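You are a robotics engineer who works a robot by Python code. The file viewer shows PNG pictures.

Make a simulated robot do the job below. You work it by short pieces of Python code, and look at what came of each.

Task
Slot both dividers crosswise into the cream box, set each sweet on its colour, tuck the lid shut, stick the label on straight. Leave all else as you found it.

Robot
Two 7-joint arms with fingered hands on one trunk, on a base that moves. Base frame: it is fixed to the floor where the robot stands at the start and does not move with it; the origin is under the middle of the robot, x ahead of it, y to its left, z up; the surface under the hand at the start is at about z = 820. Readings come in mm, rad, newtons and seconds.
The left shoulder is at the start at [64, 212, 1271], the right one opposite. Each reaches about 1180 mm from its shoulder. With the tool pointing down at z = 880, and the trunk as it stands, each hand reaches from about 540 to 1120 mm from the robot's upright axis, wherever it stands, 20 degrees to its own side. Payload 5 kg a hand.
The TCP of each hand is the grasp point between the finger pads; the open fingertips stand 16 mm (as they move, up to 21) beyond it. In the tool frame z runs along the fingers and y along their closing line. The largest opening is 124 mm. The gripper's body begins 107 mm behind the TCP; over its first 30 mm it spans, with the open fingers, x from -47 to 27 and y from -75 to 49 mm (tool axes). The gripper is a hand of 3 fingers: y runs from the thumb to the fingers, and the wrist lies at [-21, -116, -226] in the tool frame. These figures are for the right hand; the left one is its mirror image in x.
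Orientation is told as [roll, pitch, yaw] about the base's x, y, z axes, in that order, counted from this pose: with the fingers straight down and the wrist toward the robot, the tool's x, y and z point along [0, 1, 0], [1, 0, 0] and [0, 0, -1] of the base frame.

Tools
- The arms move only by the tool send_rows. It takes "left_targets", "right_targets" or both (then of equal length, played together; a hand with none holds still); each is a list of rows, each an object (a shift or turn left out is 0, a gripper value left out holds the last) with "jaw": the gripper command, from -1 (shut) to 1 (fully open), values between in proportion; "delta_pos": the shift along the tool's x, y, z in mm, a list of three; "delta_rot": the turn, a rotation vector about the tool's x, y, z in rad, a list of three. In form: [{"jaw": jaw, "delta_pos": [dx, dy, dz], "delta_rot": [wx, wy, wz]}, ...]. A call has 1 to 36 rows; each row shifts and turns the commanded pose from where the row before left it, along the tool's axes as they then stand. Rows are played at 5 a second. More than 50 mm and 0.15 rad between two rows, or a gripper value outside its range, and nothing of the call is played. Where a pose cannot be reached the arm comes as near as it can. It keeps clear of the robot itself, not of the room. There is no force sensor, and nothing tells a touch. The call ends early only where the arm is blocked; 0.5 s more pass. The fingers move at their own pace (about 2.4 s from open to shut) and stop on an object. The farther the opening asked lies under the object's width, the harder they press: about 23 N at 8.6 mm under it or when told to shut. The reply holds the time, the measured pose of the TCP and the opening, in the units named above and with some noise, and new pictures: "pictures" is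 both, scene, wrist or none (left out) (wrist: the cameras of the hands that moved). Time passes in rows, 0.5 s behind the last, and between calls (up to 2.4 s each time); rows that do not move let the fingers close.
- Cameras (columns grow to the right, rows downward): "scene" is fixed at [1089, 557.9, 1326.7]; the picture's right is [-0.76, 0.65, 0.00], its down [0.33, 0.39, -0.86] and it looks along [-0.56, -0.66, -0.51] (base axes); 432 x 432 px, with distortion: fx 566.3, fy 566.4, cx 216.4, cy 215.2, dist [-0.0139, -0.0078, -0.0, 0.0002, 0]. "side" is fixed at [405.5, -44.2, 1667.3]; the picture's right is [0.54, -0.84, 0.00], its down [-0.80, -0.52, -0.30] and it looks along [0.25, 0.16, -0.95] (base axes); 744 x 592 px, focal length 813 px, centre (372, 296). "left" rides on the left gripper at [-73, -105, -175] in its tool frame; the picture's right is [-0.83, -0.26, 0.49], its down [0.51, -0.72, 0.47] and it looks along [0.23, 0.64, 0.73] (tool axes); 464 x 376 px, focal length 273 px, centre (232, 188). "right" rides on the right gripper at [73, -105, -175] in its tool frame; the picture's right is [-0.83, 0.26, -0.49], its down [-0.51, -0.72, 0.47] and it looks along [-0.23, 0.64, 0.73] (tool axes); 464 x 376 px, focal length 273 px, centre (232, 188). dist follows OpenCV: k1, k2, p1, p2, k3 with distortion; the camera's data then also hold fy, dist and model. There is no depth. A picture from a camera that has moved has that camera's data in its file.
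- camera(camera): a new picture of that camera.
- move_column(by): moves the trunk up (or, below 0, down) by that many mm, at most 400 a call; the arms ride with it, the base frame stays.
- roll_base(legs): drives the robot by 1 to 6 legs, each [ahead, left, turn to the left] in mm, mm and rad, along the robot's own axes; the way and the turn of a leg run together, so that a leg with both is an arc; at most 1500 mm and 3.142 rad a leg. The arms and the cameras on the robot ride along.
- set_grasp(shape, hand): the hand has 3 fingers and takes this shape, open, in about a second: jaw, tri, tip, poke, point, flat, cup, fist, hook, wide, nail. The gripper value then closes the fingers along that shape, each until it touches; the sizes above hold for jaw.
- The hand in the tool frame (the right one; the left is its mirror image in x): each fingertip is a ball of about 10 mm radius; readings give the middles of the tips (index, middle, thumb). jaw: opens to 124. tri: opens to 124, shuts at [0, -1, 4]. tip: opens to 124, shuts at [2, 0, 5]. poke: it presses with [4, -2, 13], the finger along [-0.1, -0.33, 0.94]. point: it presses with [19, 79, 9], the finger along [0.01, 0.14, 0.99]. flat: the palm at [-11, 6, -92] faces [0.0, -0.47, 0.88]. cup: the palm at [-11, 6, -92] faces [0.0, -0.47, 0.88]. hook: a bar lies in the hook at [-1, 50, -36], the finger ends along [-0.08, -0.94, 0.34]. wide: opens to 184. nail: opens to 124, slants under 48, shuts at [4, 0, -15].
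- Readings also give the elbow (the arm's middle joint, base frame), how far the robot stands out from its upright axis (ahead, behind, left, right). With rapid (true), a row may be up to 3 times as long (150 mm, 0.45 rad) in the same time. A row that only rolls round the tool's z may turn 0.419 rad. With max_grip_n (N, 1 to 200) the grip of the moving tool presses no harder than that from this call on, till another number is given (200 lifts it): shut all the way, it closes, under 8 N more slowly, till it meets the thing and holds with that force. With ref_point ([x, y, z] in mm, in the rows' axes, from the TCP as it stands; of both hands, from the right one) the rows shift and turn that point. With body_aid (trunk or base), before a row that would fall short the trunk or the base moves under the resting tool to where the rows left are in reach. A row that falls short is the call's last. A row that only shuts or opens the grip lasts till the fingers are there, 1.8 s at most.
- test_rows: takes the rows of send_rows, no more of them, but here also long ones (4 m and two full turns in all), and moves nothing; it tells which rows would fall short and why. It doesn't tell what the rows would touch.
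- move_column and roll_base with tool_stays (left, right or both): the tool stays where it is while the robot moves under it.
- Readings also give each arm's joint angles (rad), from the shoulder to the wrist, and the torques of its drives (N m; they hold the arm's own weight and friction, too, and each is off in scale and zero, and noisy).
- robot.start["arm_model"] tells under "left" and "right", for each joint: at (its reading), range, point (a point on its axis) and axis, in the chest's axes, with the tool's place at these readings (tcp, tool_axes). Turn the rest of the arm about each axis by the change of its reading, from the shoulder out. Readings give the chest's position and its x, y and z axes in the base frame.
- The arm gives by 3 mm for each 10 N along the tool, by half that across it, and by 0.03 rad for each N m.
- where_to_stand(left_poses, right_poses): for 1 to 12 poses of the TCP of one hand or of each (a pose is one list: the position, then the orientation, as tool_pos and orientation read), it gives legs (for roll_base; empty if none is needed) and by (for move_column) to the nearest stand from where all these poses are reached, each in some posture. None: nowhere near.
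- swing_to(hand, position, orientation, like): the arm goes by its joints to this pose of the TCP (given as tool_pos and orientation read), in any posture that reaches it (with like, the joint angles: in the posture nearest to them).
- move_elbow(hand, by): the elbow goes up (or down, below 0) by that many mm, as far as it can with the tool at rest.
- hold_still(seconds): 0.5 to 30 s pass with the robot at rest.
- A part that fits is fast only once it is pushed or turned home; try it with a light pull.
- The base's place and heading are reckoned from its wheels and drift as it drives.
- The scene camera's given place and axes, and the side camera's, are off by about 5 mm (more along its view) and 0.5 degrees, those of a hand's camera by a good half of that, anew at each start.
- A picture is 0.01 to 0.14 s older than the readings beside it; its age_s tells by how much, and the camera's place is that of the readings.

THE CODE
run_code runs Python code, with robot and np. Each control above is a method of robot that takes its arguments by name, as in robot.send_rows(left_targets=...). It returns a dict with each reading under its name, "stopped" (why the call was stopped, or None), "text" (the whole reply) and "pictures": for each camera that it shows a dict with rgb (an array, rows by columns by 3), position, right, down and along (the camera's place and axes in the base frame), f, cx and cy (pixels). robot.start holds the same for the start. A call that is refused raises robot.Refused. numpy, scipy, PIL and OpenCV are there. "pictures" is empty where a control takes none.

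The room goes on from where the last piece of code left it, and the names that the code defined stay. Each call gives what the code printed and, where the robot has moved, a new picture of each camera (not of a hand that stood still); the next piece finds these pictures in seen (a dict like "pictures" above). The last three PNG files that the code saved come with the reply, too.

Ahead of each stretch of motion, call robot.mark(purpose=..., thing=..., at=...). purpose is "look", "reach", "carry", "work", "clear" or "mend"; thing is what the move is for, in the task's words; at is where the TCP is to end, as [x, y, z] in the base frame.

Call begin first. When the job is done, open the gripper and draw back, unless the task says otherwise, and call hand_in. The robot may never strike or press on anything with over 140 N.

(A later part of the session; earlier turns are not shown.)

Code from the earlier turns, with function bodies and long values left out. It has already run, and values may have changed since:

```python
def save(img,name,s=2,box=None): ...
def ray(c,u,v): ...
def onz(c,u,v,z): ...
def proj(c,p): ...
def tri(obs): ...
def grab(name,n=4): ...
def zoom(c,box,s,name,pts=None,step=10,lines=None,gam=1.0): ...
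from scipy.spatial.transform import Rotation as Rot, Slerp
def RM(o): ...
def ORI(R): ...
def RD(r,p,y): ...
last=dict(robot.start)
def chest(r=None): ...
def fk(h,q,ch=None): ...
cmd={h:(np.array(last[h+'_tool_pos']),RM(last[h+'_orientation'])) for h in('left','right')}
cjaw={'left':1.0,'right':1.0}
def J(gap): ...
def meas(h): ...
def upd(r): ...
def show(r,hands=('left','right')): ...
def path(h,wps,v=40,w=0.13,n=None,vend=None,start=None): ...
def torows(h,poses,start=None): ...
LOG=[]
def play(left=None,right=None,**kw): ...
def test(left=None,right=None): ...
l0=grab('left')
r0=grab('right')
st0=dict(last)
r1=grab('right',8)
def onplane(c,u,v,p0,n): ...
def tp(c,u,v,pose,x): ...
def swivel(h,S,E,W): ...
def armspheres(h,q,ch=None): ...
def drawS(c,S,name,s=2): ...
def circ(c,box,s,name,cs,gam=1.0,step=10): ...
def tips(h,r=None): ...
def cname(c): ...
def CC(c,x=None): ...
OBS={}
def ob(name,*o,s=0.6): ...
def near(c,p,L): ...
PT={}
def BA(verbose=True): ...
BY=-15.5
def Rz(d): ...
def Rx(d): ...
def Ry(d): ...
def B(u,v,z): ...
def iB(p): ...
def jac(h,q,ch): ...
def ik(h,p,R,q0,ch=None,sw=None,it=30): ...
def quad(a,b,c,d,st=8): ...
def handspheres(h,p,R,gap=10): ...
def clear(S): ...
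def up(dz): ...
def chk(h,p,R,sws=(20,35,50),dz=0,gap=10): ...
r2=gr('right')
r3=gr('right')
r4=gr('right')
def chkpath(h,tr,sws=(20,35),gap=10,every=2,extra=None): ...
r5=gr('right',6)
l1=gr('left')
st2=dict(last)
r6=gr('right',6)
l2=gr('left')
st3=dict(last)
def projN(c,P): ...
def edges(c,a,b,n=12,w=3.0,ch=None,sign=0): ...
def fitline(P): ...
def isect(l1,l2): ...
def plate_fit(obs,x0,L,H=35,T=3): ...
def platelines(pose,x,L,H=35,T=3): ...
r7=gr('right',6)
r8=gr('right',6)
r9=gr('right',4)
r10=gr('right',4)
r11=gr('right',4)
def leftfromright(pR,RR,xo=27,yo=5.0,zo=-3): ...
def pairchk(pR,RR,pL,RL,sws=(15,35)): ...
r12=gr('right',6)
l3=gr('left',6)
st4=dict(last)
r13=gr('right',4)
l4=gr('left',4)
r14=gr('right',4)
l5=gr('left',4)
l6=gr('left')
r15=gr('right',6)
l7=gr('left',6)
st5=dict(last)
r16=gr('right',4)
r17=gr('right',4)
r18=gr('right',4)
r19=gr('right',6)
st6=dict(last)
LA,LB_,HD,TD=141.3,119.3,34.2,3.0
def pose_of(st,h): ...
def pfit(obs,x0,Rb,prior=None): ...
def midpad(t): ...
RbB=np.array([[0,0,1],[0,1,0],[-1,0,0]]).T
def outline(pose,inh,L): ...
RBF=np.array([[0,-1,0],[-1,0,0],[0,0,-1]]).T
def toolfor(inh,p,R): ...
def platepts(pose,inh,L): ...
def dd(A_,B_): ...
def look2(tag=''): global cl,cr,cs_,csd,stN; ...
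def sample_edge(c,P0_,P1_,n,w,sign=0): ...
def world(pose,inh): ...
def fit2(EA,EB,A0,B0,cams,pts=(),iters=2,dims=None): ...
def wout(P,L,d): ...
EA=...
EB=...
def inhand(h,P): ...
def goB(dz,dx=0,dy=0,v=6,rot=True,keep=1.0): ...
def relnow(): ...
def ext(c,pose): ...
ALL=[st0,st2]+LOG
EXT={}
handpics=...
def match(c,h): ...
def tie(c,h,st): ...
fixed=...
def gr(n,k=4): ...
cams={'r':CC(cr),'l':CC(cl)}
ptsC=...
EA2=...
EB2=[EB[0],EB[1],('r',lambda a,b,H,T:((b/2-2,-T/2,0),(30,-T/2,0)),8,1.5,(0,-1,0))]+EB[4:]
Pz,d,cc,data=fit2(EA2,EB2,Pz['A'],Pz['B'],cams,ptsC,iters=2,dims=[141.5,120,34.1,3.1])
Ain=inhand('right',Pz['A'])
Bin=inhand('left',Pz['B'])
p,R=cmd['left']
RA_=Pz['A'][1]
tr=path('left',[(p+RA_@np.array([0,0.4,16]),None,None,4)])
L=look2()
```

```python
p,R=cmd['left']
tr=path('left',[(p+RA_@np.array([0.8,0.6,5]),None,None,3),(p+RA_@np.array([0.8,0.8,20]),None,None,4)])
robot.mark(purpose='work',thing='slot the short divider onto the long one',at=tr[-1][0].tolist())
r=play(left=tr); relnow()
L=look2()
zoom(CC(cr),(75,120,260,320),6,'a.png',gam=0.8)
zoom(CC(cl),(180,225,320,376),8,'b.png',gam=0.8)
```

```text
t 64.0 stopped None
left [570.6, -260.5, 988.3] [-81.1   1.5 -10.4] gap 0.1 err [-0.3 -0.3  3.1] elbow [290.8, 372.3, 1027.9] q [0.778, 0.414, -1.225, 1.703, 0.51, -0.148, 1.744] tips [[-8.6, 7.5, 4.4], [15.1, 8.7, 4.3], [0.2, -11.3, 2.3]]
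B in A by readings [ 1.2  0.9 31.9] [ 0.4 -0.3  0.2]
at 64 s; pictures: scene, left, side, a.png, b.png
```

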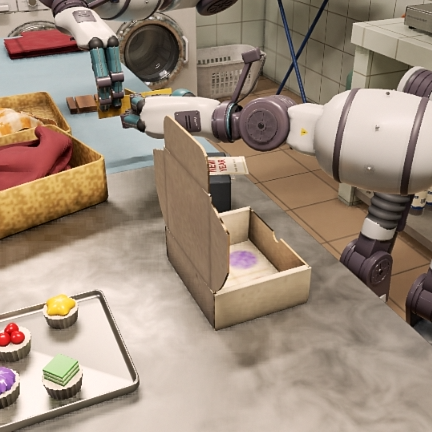

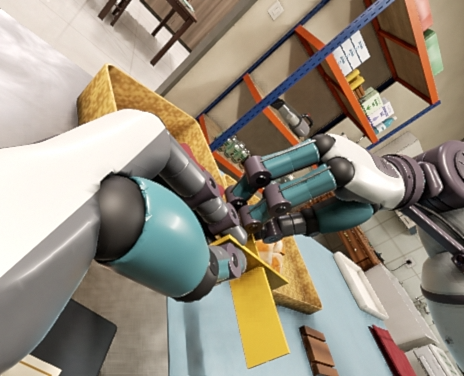

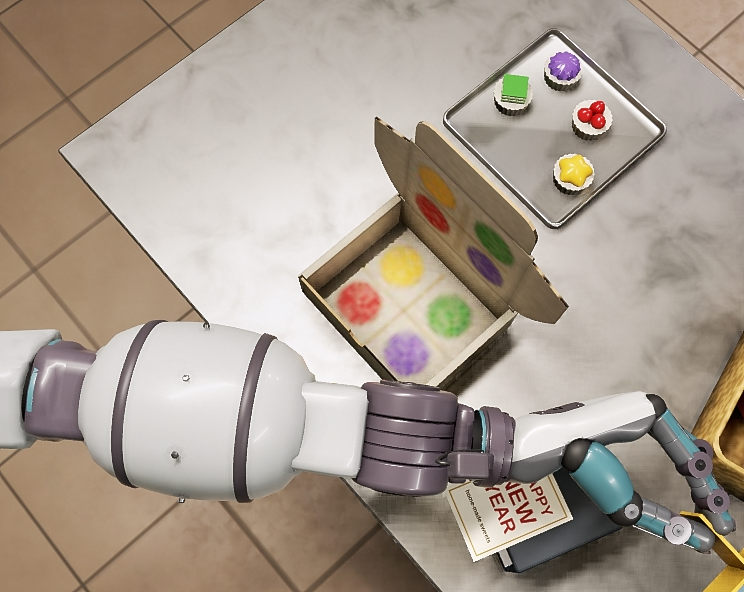

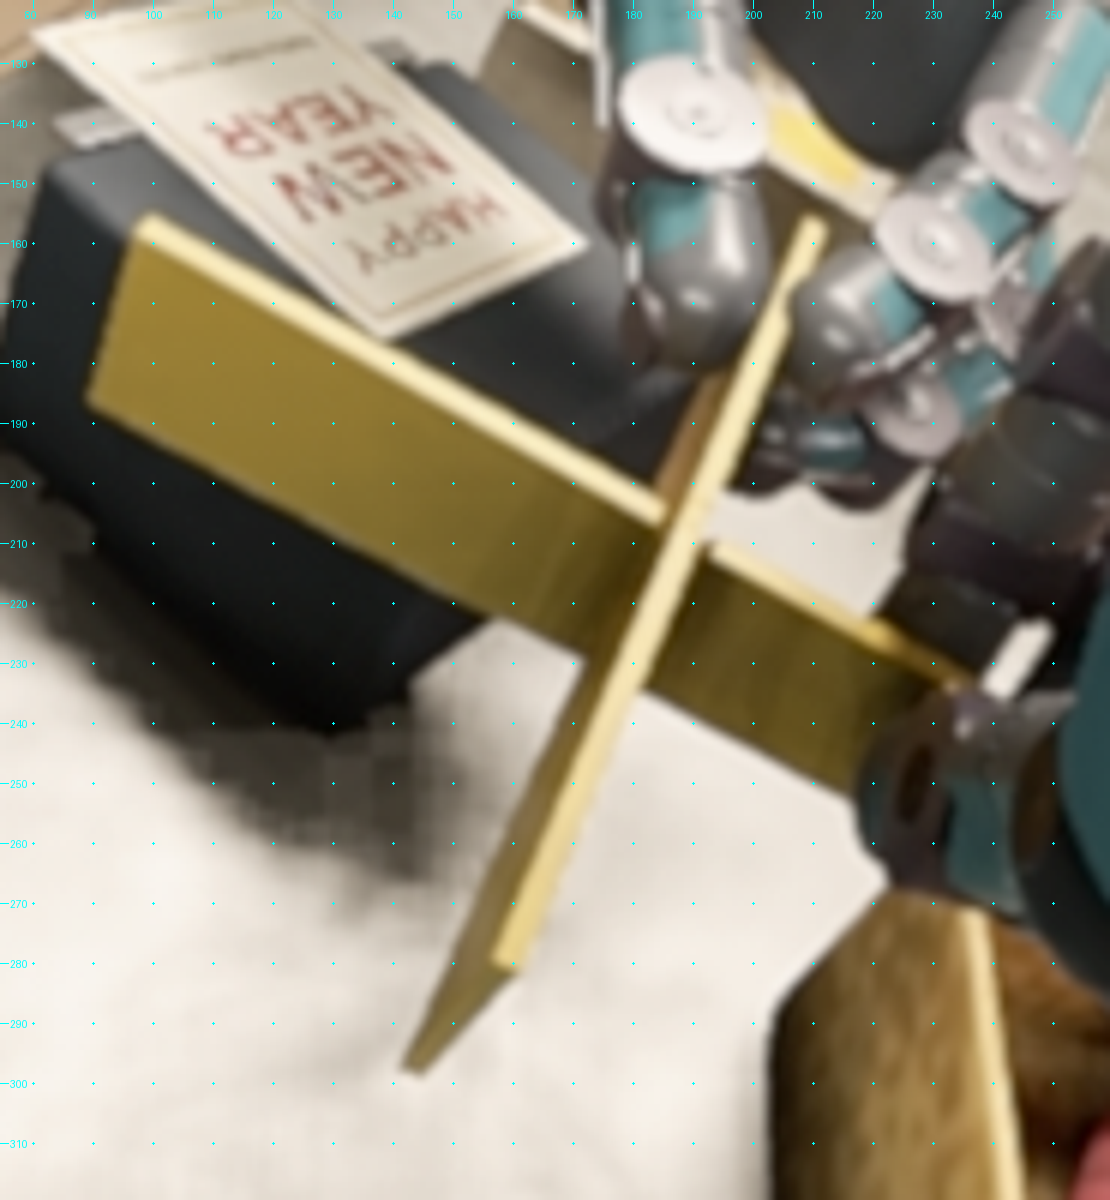

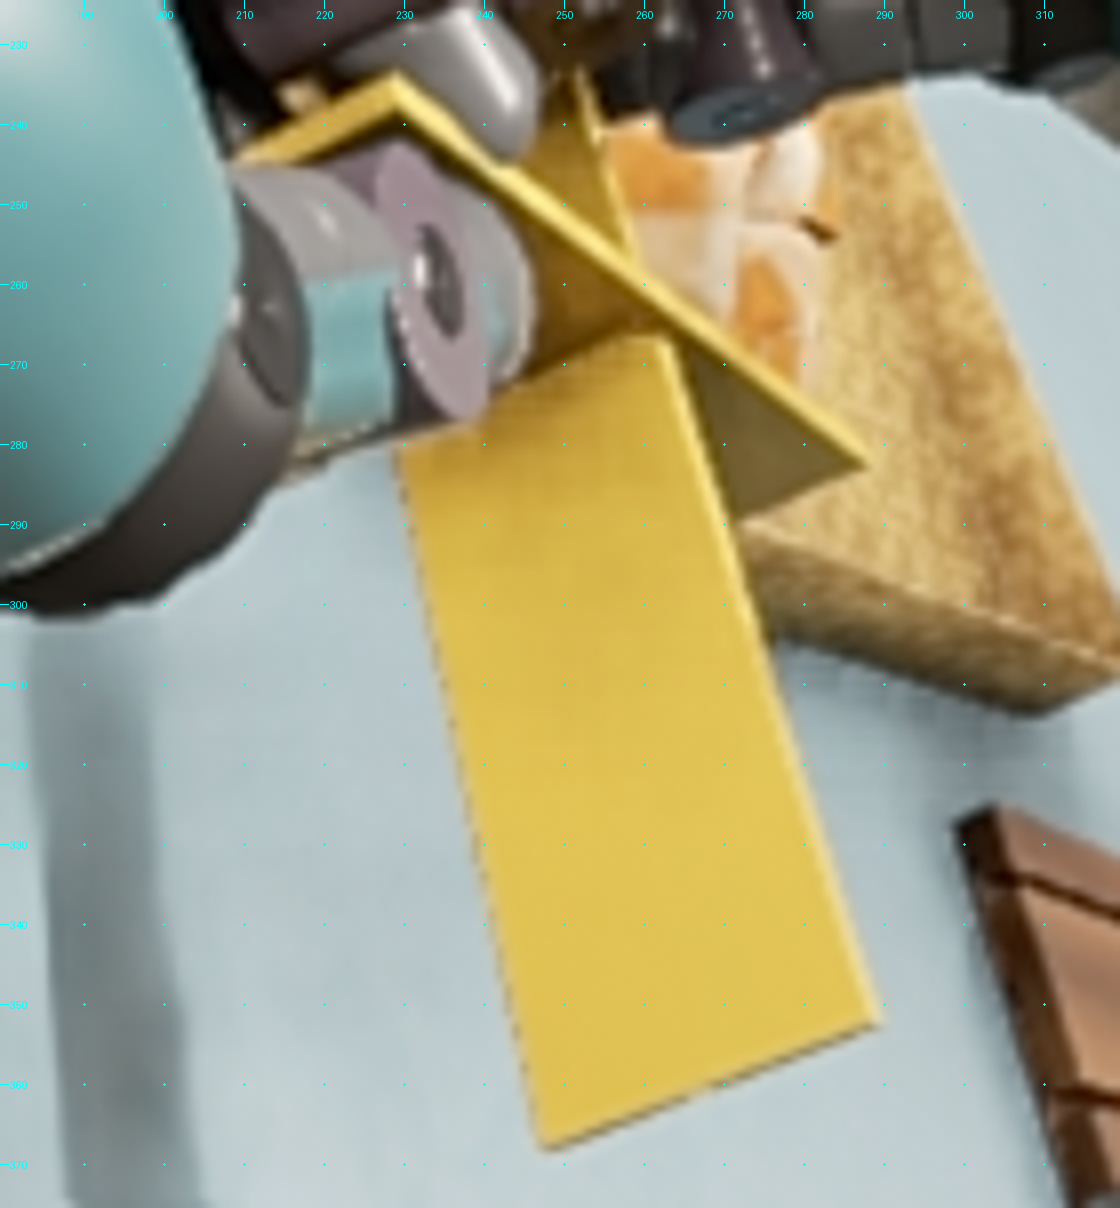

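```python
print(dd(handspheres('right',*meas('right'),0),handspheres('left',*meas('left'),0)),dd(handspheres('right',*meas('right'),0),handspheres('left',*meas('left'),14)))
p,R=cmd['left']
tg=p+R@np.array([0,-3,-45])
robot.mark(purpose='clear',thing='short divider',at=tg.tolist())
r=play(left=[(p,R,J(15))])
cjaw['left']=J(15)
L=look2()
zoom(CC(cr),(75,120,260,320),6,'a.png',gam=0.8)
zoom(CC(cl),(180,225,320,376),8,'b.png',gam=0.8)
```

```text
20.7 16.9
t 65.6 stopped None
left [570.4, -260.2, 988.2] [-81.1   1.5 -10.4] gap 15.2 err [-0.5  0.   3. ] elbow [288.5, 373.9, 1030.5] q [0.78, 0.414, -1.227, 1.703, 0.511, -0.148, 1.744] tips [[-8.7, 18.6, 4.9], [15.3, 17.2, 5.0], [-0.2, -18.4, 2.8]]
at 66 s; pictures: scene, left, side, a.png, b.png
```

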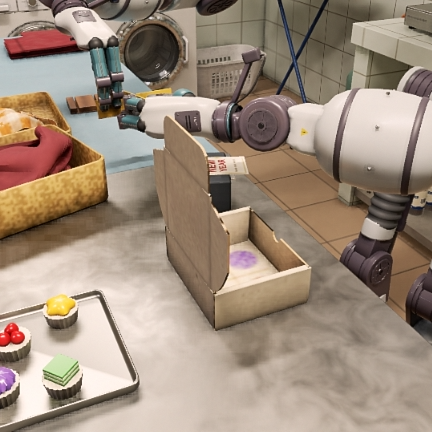

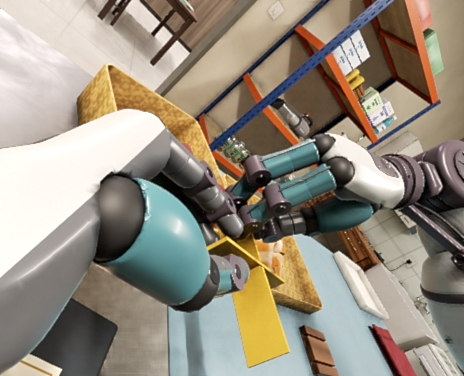

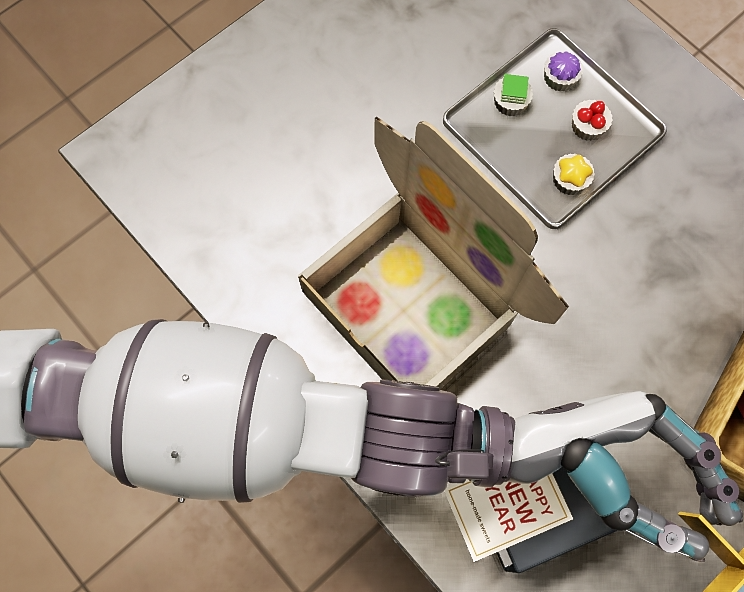

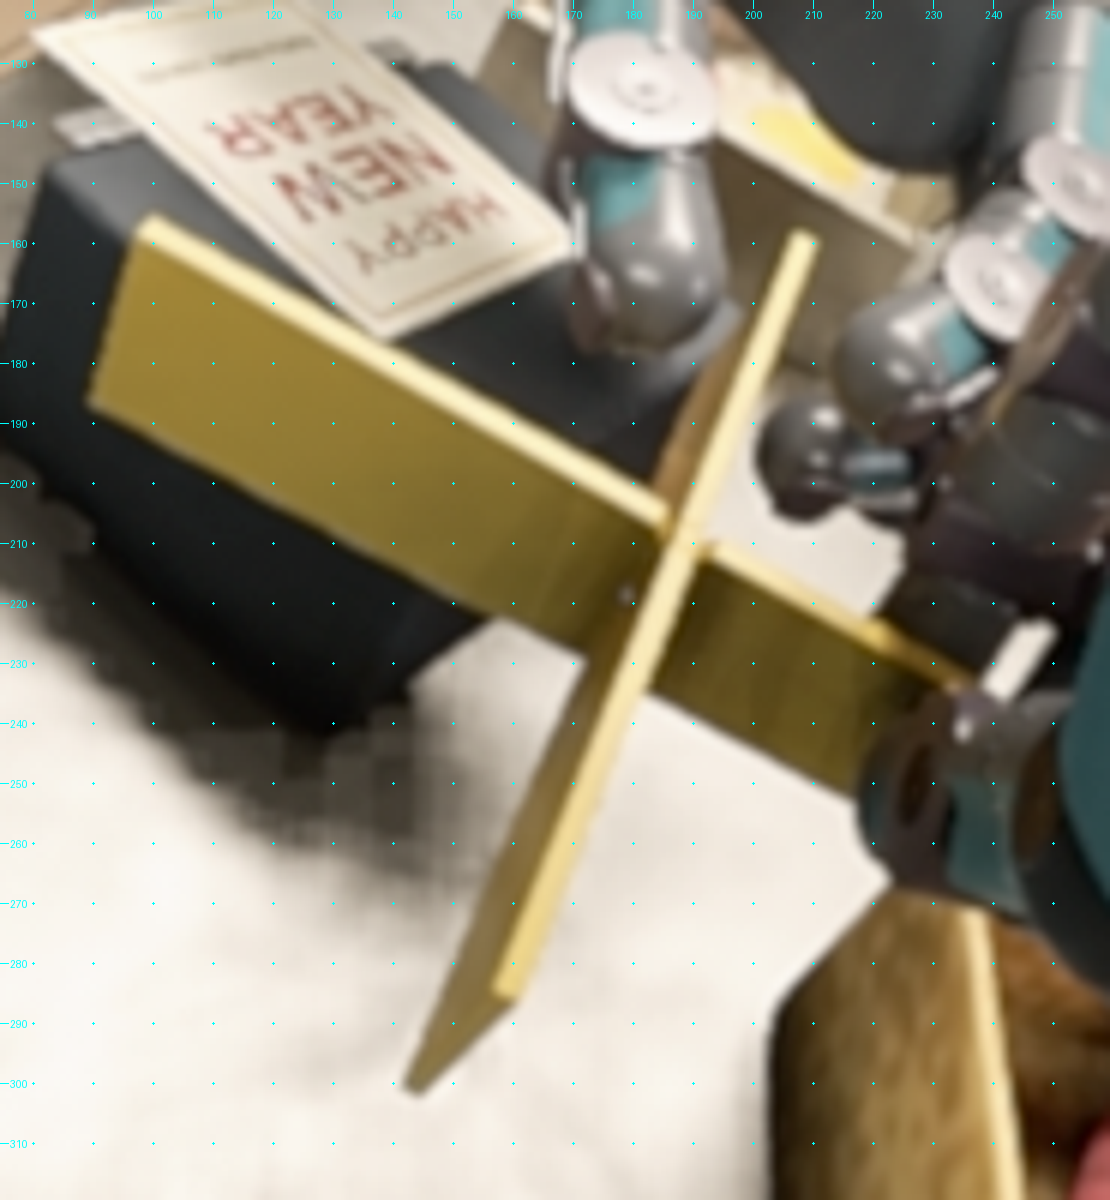

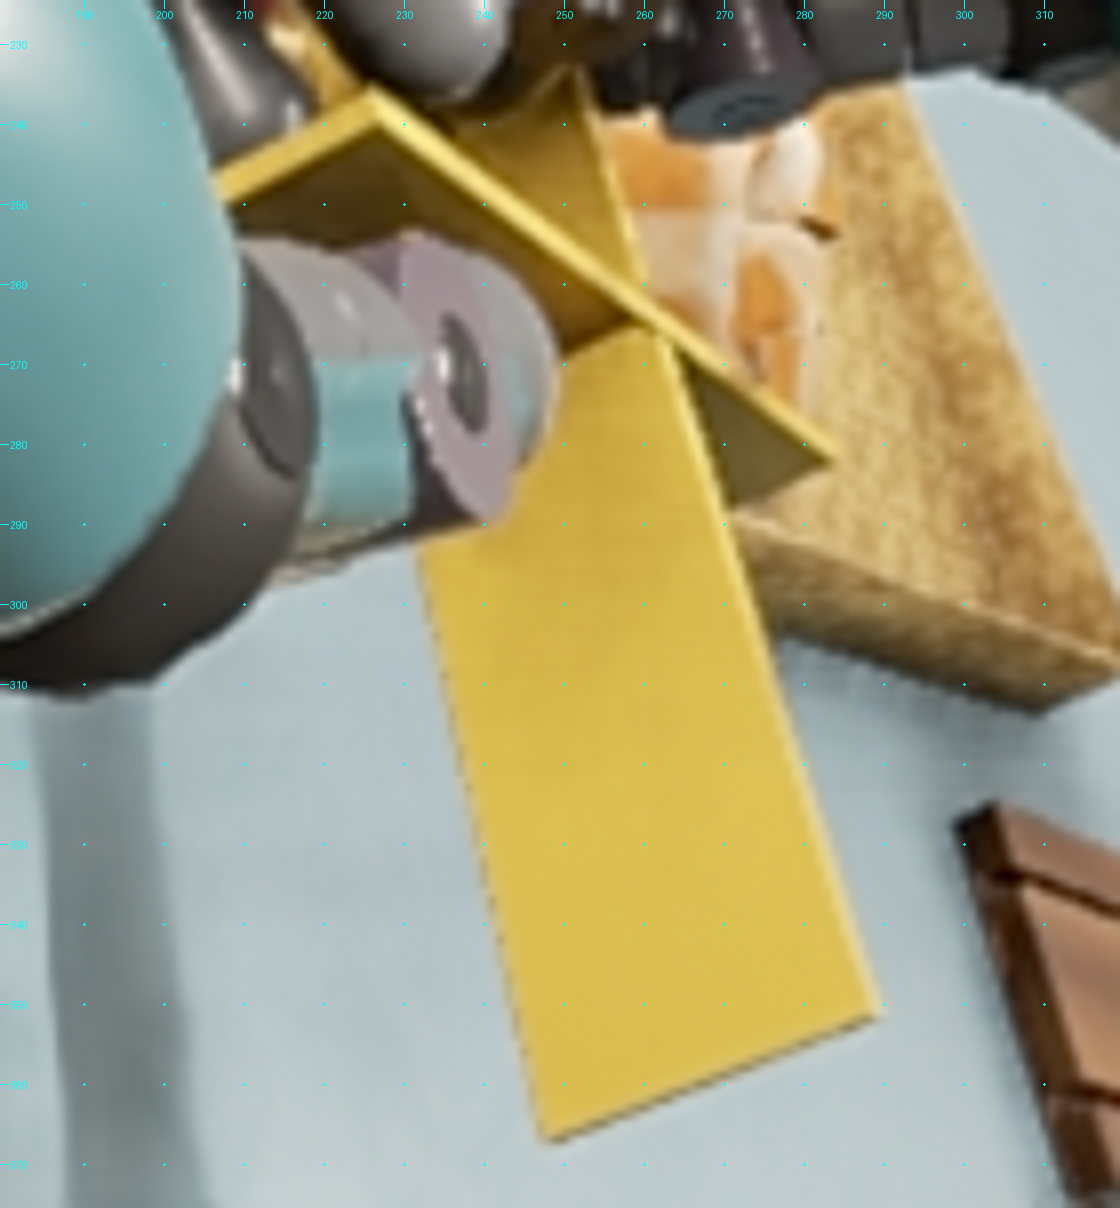

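```python
p,R=cmd['left']
RLs=RD(0,0,-40); pLs=np.array([740,300,1040.])
def slerp(Ra,Rb,t): return Ra@Rot.from_rotvec(t*Rot.from_matrix(Ra.T@Rb).as_rotvec()).as_matrix()
trL=path('left',[(p+R@np.array([-3,0,-55]),R,None,25),([545,60,1075],slerp(R,RLs,0.45),J(30)),([640,270,1070],slerp(R,RLs,0.9),J(50)),(pLs,RLs,J(60))],v=45,w=0.13)
RFb=RD(0,0,BY)
pRb,RRb=toolfor(Ain,B(-2,0,930),RFb)
p,R=cmd['right']
trR=path('right',[([560,-200,985],slerp(R,RRb,0.55),None,26),(pRb+Rz(BY)@np.array([-35,-40,35]),RRb,None,24),(pRb,RRb,None,16)],w=0.10)
trR=[(p,R,-1)]*7+trR
print(len(trL),len(trR),pRb,np.rad2deg(ORI(RRb)))
N=max(len(trL),len(trR)); trL+=[trL[-1]]*(N-len(trL))
test(left=trL,right=trR)
crossx=[(Ain[0]+Ain[1]@np.array([x,0,z]),2) for x in np.linspace(-70,70,15) for z in(0,34)]+[(Ain[0]+Ain[1]@np.array([0,y,z]),2) for y in np.linspace(-60,60,13) for z in(0,34)]
chkpath('right',trR,sws=(25,50),extra=crossx,gap=0);chkpath('left',trL,gap=40,sws=(20,45))
print([dd(handspheres('right',*a[:2],0)+[(a[0]+a[1]@c,rr) for c,rr in crossx],handspheres('left',*b[:2],15)) for a,b in zip(trR,trL)][:20])
```

```text
19 30 [622.6  18.7 923.9] [  0.8  -6.4 -15.7]
every row is in reach
left fingertips at the last pose, as now bent (base frame): [[748.0, 283.0, 1035.0], [762.0, 301.0, 1035.0], [725.0, 312.0, 1037.0]]
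right fingertips at the last pose, as now bent (base frame): [[635.0, 26.0, 923.0], [628.0, 2.0, 922.0], [615.0, 24.0, 923.0]]
right sw 25 arm {'disp': 79} e 0.0
right sw 50 arm {} e 0.0
right hand {'disp': 50, 'lid': 9, 'walls': 16, 'basket': 36}
left sw 20 arm {'disp': 59, 'walls': 76} e 0.0
left sw 45 arm {'disp': 59, 'walls': 76} e 0.0
left hand {'lid': 20, 'basket': 55}
[6.7, 9.4, 27.0, 53.4, 88.1, 128.8, 172.7, 212.6, 245.7, 272.0, 298.0, 326.6, 354.6, 378.9, 394.5, 397.3, 399.7, 394.0, 374.1, 342.5]
at 66 s; pictures: scene, side
```

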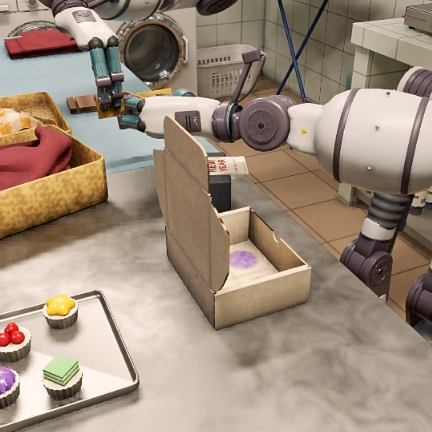

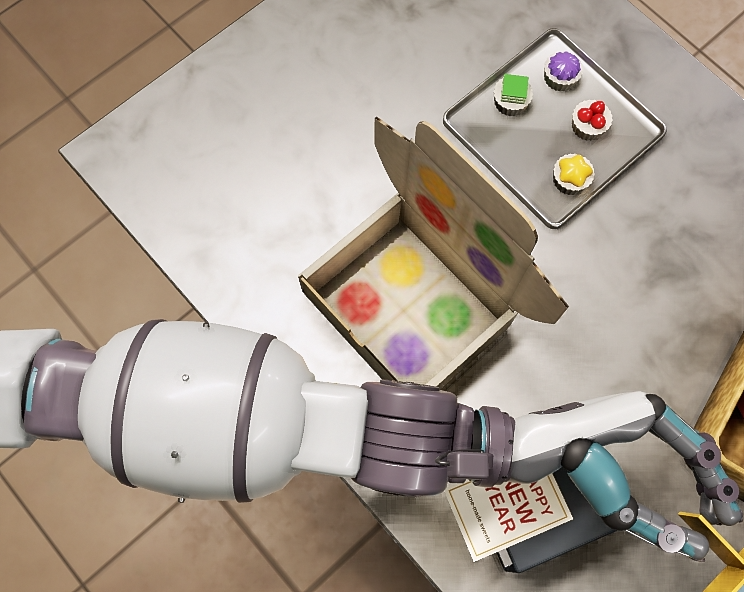

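```python
p,R=cmd['left']
trL=path('left',[(p+R@np.array([-3,0,-55]),R,None,25),([520,50,1075],slerp(R,RLs,0.5),J(30)),([610,290,1070],slerp(R,RLs,0.9),J(50)),(pLs,RLs,J(60))],v=45,w=0.13)
chkpath('left',trL,gap=40,sws=(30,))
robot.mark(purpose='carry',thing='crossed dividers, into the cream box',at=pRb.tolist())
r=play(left=trL,right=trR)
def crossL(inh=None):
    A=world(meas('right'),inh or Ain); Bq=(A[0]+A[1][:,2]*HD,A[1]@RBF); return wout(A,LA,[0,0,HD,3])+wout(Bq,120,[0,0,HD,3])
def boxL():
    return [[B(u*70.3,v*89,879) for u,v in[(-1,-1),(-1,1),(1,1),(1,-1),(-1,-1)]],[B(u*67.5,v*81,879) for u,v in[(-1,-1),(-1,1),(1,1),(1,-1),(-1,-1)]],[B(u*67.5,v*81,822.5) for u,v in[(-1,-1),(-1,1),(1,1),(1,-1),(-1,-1)]]]
cr=gr('right',4);csd=grab('side');cs_=grab('scene');stN=dict(last)
zoom(CC(cr),(20,100,330,376),4,'a.png',lines=crossL()+boxL())
zoom(CC(csd),(290,190,520,420),5,'b.png',lines=crossL()+boxL())
zoom(CC(cs_),(190,120,330,330),6,'c.png',lines=crossL()+boxL())
```

```text
left sw 30 arm {'disp': 59, 'walls': 75} e 0.0
left hand {'lid': 22, 'basket': 55}
t 71.9 stopped None
left [740.5, 299.1, 1039.2] [ -0.1   0.1 -39.8] gap 58.2 err [ 0.5 -0.9 -0.8] elbow [287.6, 596.5, 1376.2] q [1.71, 1.004, -1.84, 1.592, 1.681, -0.681, -0.166] tips [[-9.5, 39.5, 5.6], [16.1, 38.6, 5.4], [-0.7, -41.3, 4.1]]
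right [622.7, 19.6, 923.4] [  0.9  -6.2 -15.2] gap 2.8 err [ 0.1  0.9 -0.5] elbow [211.1, -260.4, 949.7] q [0.51, 0.155, -0.717, 1.915, -0.244, -1.665, 0.925] tips [[8.1, 10.2, 4.7], [-16.7, 9.7, 5.1], [1.3, -8.1, 1.1]]
at 72 s; pictures: scene, right, left, side, a.png, b.png, c.png
```

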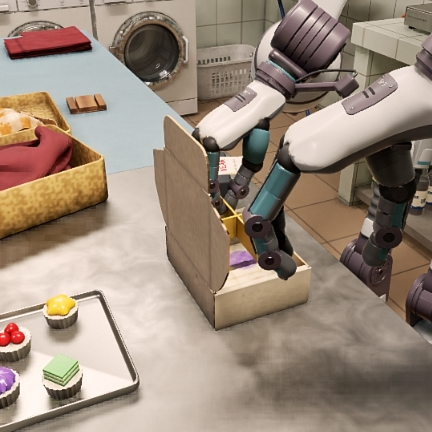

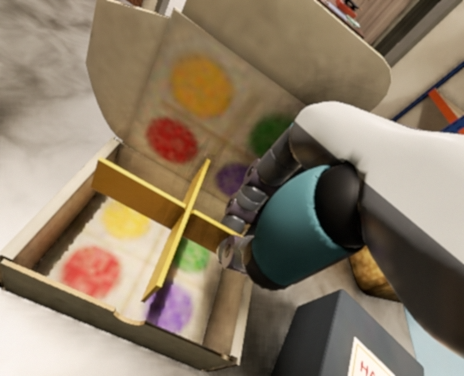

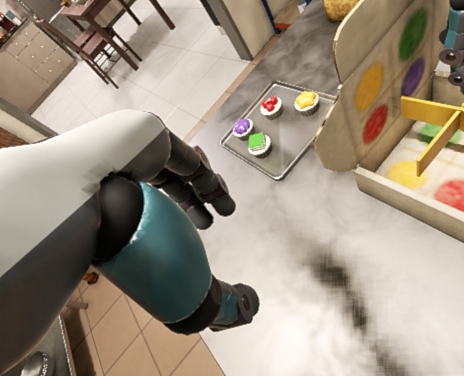

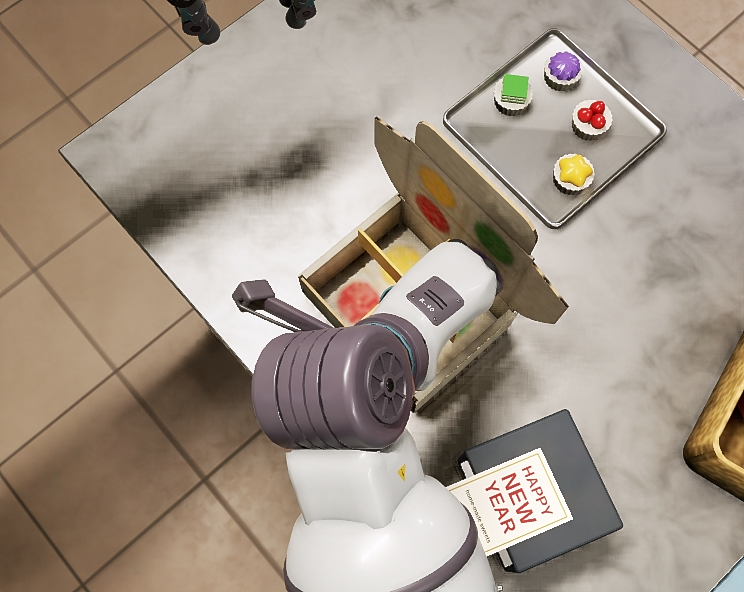

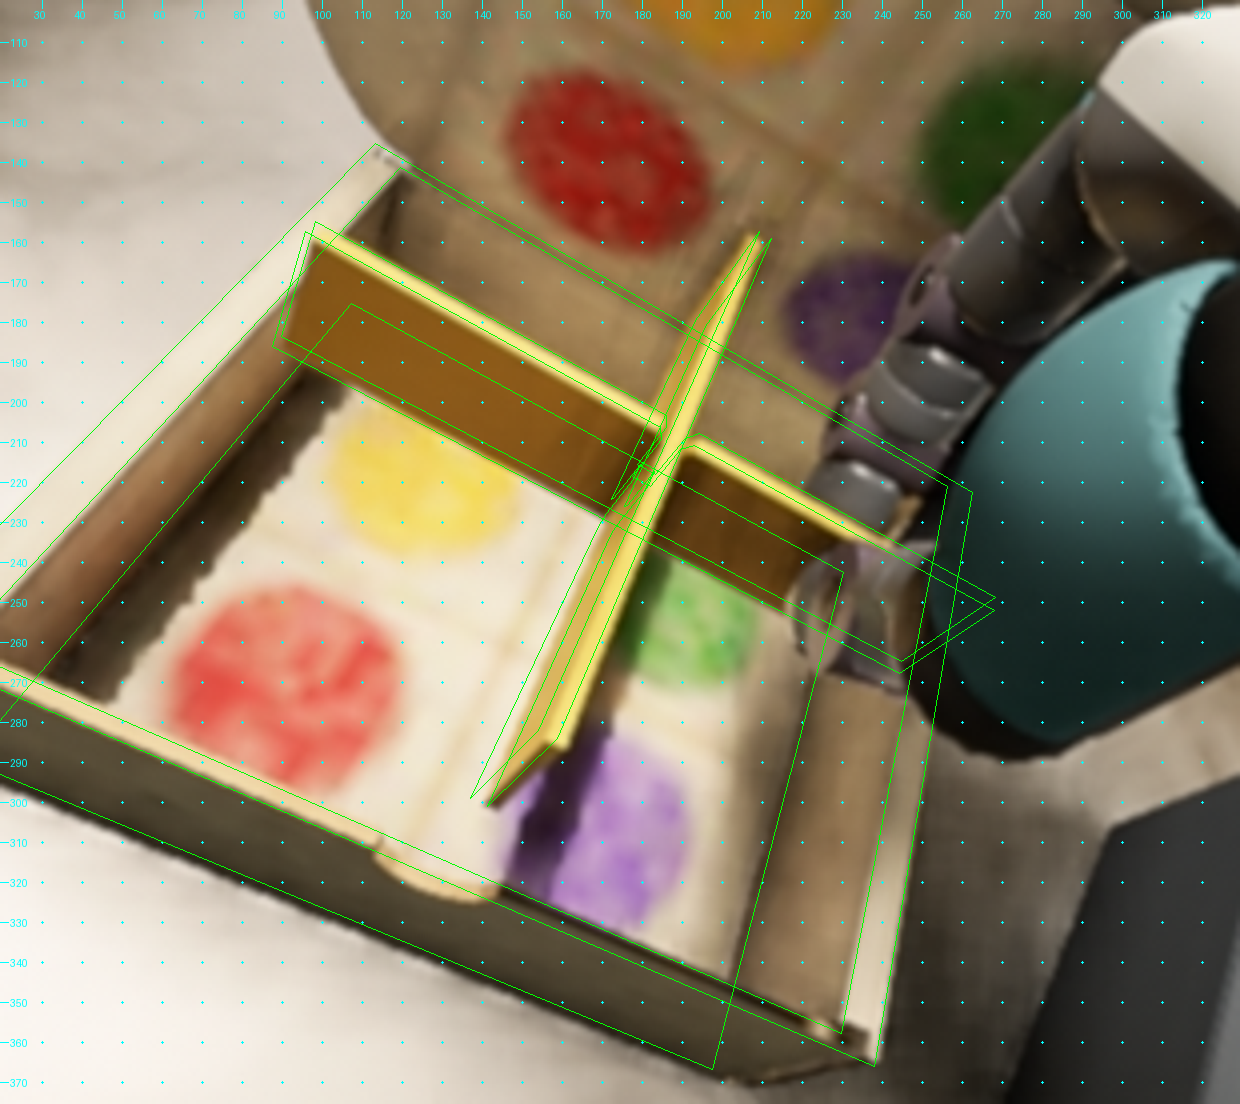

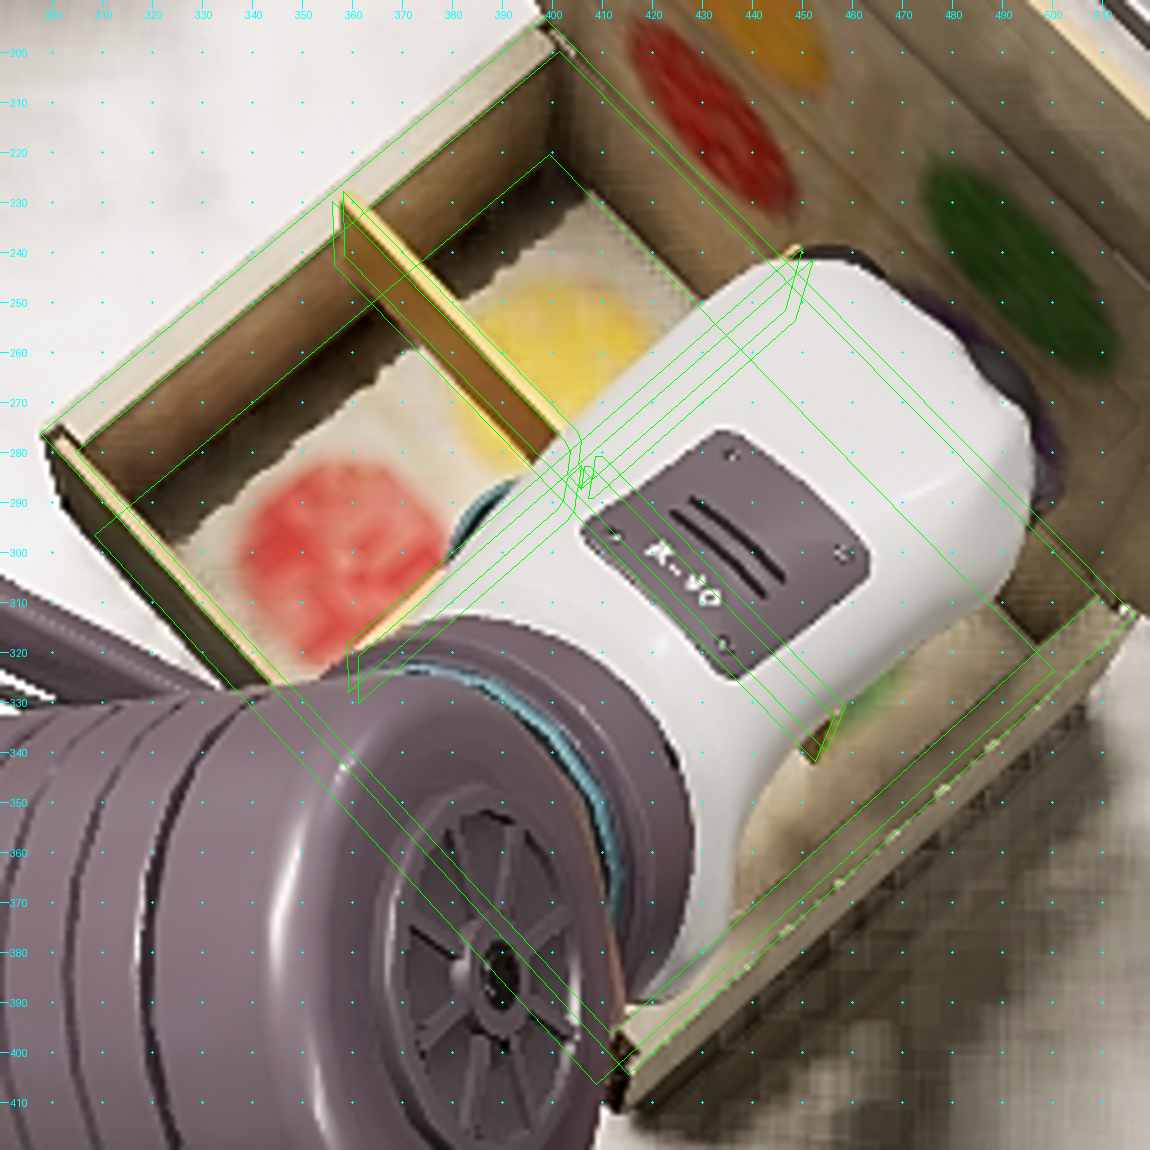

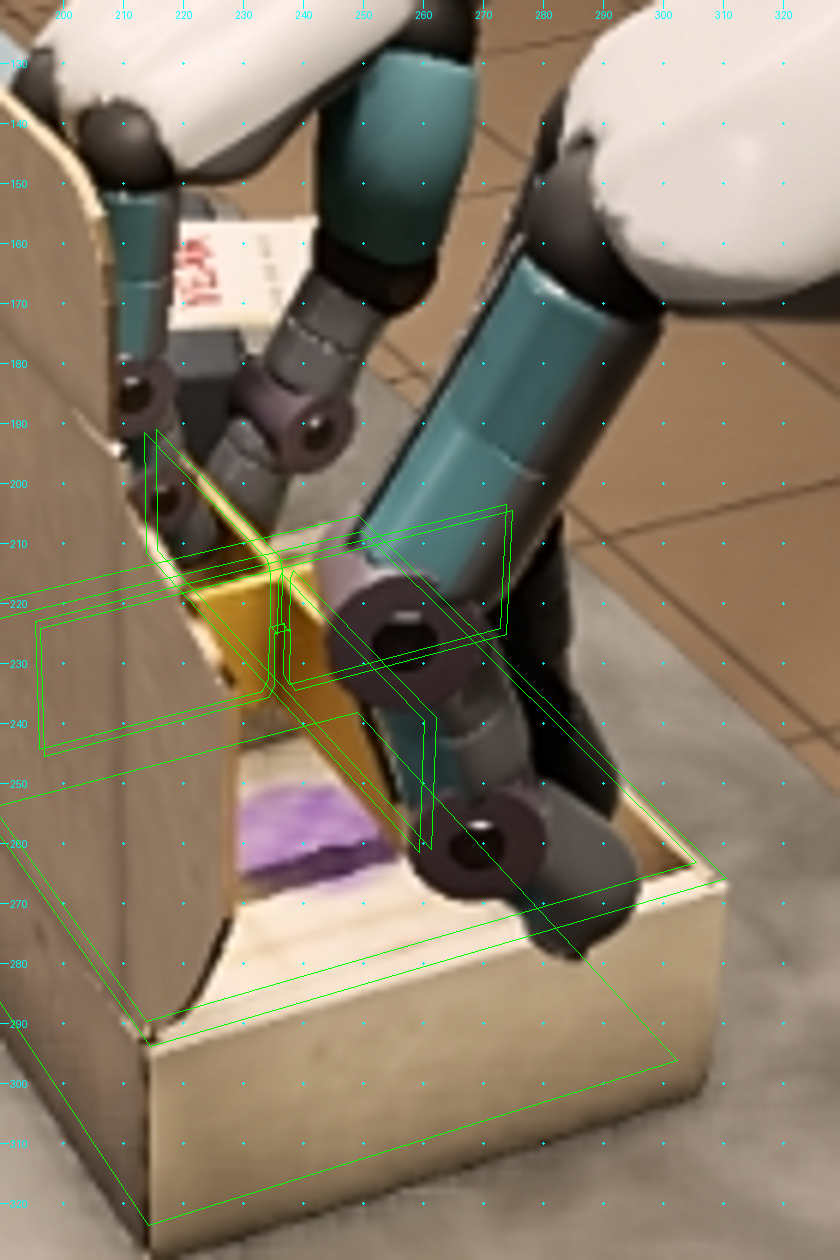

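```python
A=world(meas('right'),Ain); print(iB(A[0]),np.rad2deg(Rot.from_matrix(RFb.T@A[1]).as_rotvec()))
pt,Rt=toolfor(Ain,B(0.3,0.8,855.5),RFb); pm,Rm=meas('right'); pc,Rc=cmd['right']
Rt2=Rt@Rm.T@Rc; off=(pc-pm)*[1,1,0]*0.5
tr=path('right',[(pt+off+[0,0,45],Rt2,None,14),(pt+off+[0,0,10],None,None,14),(pt+off,None,None,5)])
chkpath('right',tr,sws=(12,),gap=0)
robot.mark(purpose='carry',thing='crossed dividers, into the cream box',at=pt.tolist())
r=play(right=tr)
A=world(meas('right'),Ain); print(iB(A[0]),np.rad2deg(Rot.from_matrix(RFb.T@A[1]).as_rotvec()))
cr=gr('right',4);csd=grab('side');cl=gr('left');stN=dict(last)
zoom(CC(cr),(0,80,300,376),4,'a.png',lines=crossL())
zoom(CC(csd),(290,190,520,420),5,'b.png',lines=crossL()+boxL())
zoom(CC(cl),(340,90,464,250),7,'c.png',lines=crossL())
```

```text
[ -2.4   0.9 929.6] [ 0.2  0.1 -0.5]
right sw 12 arm {'disp': 68} e 0.0
right hand {'table': 15, 'lid': 24, 'walls': 8}
t 73.9 stopped None
right [625.4, 19.3, 851.8] [  1.   -6.8 -15.9] gap 3.1 err [0.5 0.9 2.4] elbow [198.9, -286.3, 943.5] q [0.492, 0.208, -0.794, 1.815, -0.25, -1.536, 1.056] tips [[8.1, 10.2, 4.7], [-16.1, 10.8, 5.2], [0.0, -7.7, 1.6]]
[  0.7   1.3 858.1] [-0.4  0.2  0.2]
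at 74 s; pictures: scene, right, side, a.png, b.png, c.png
```

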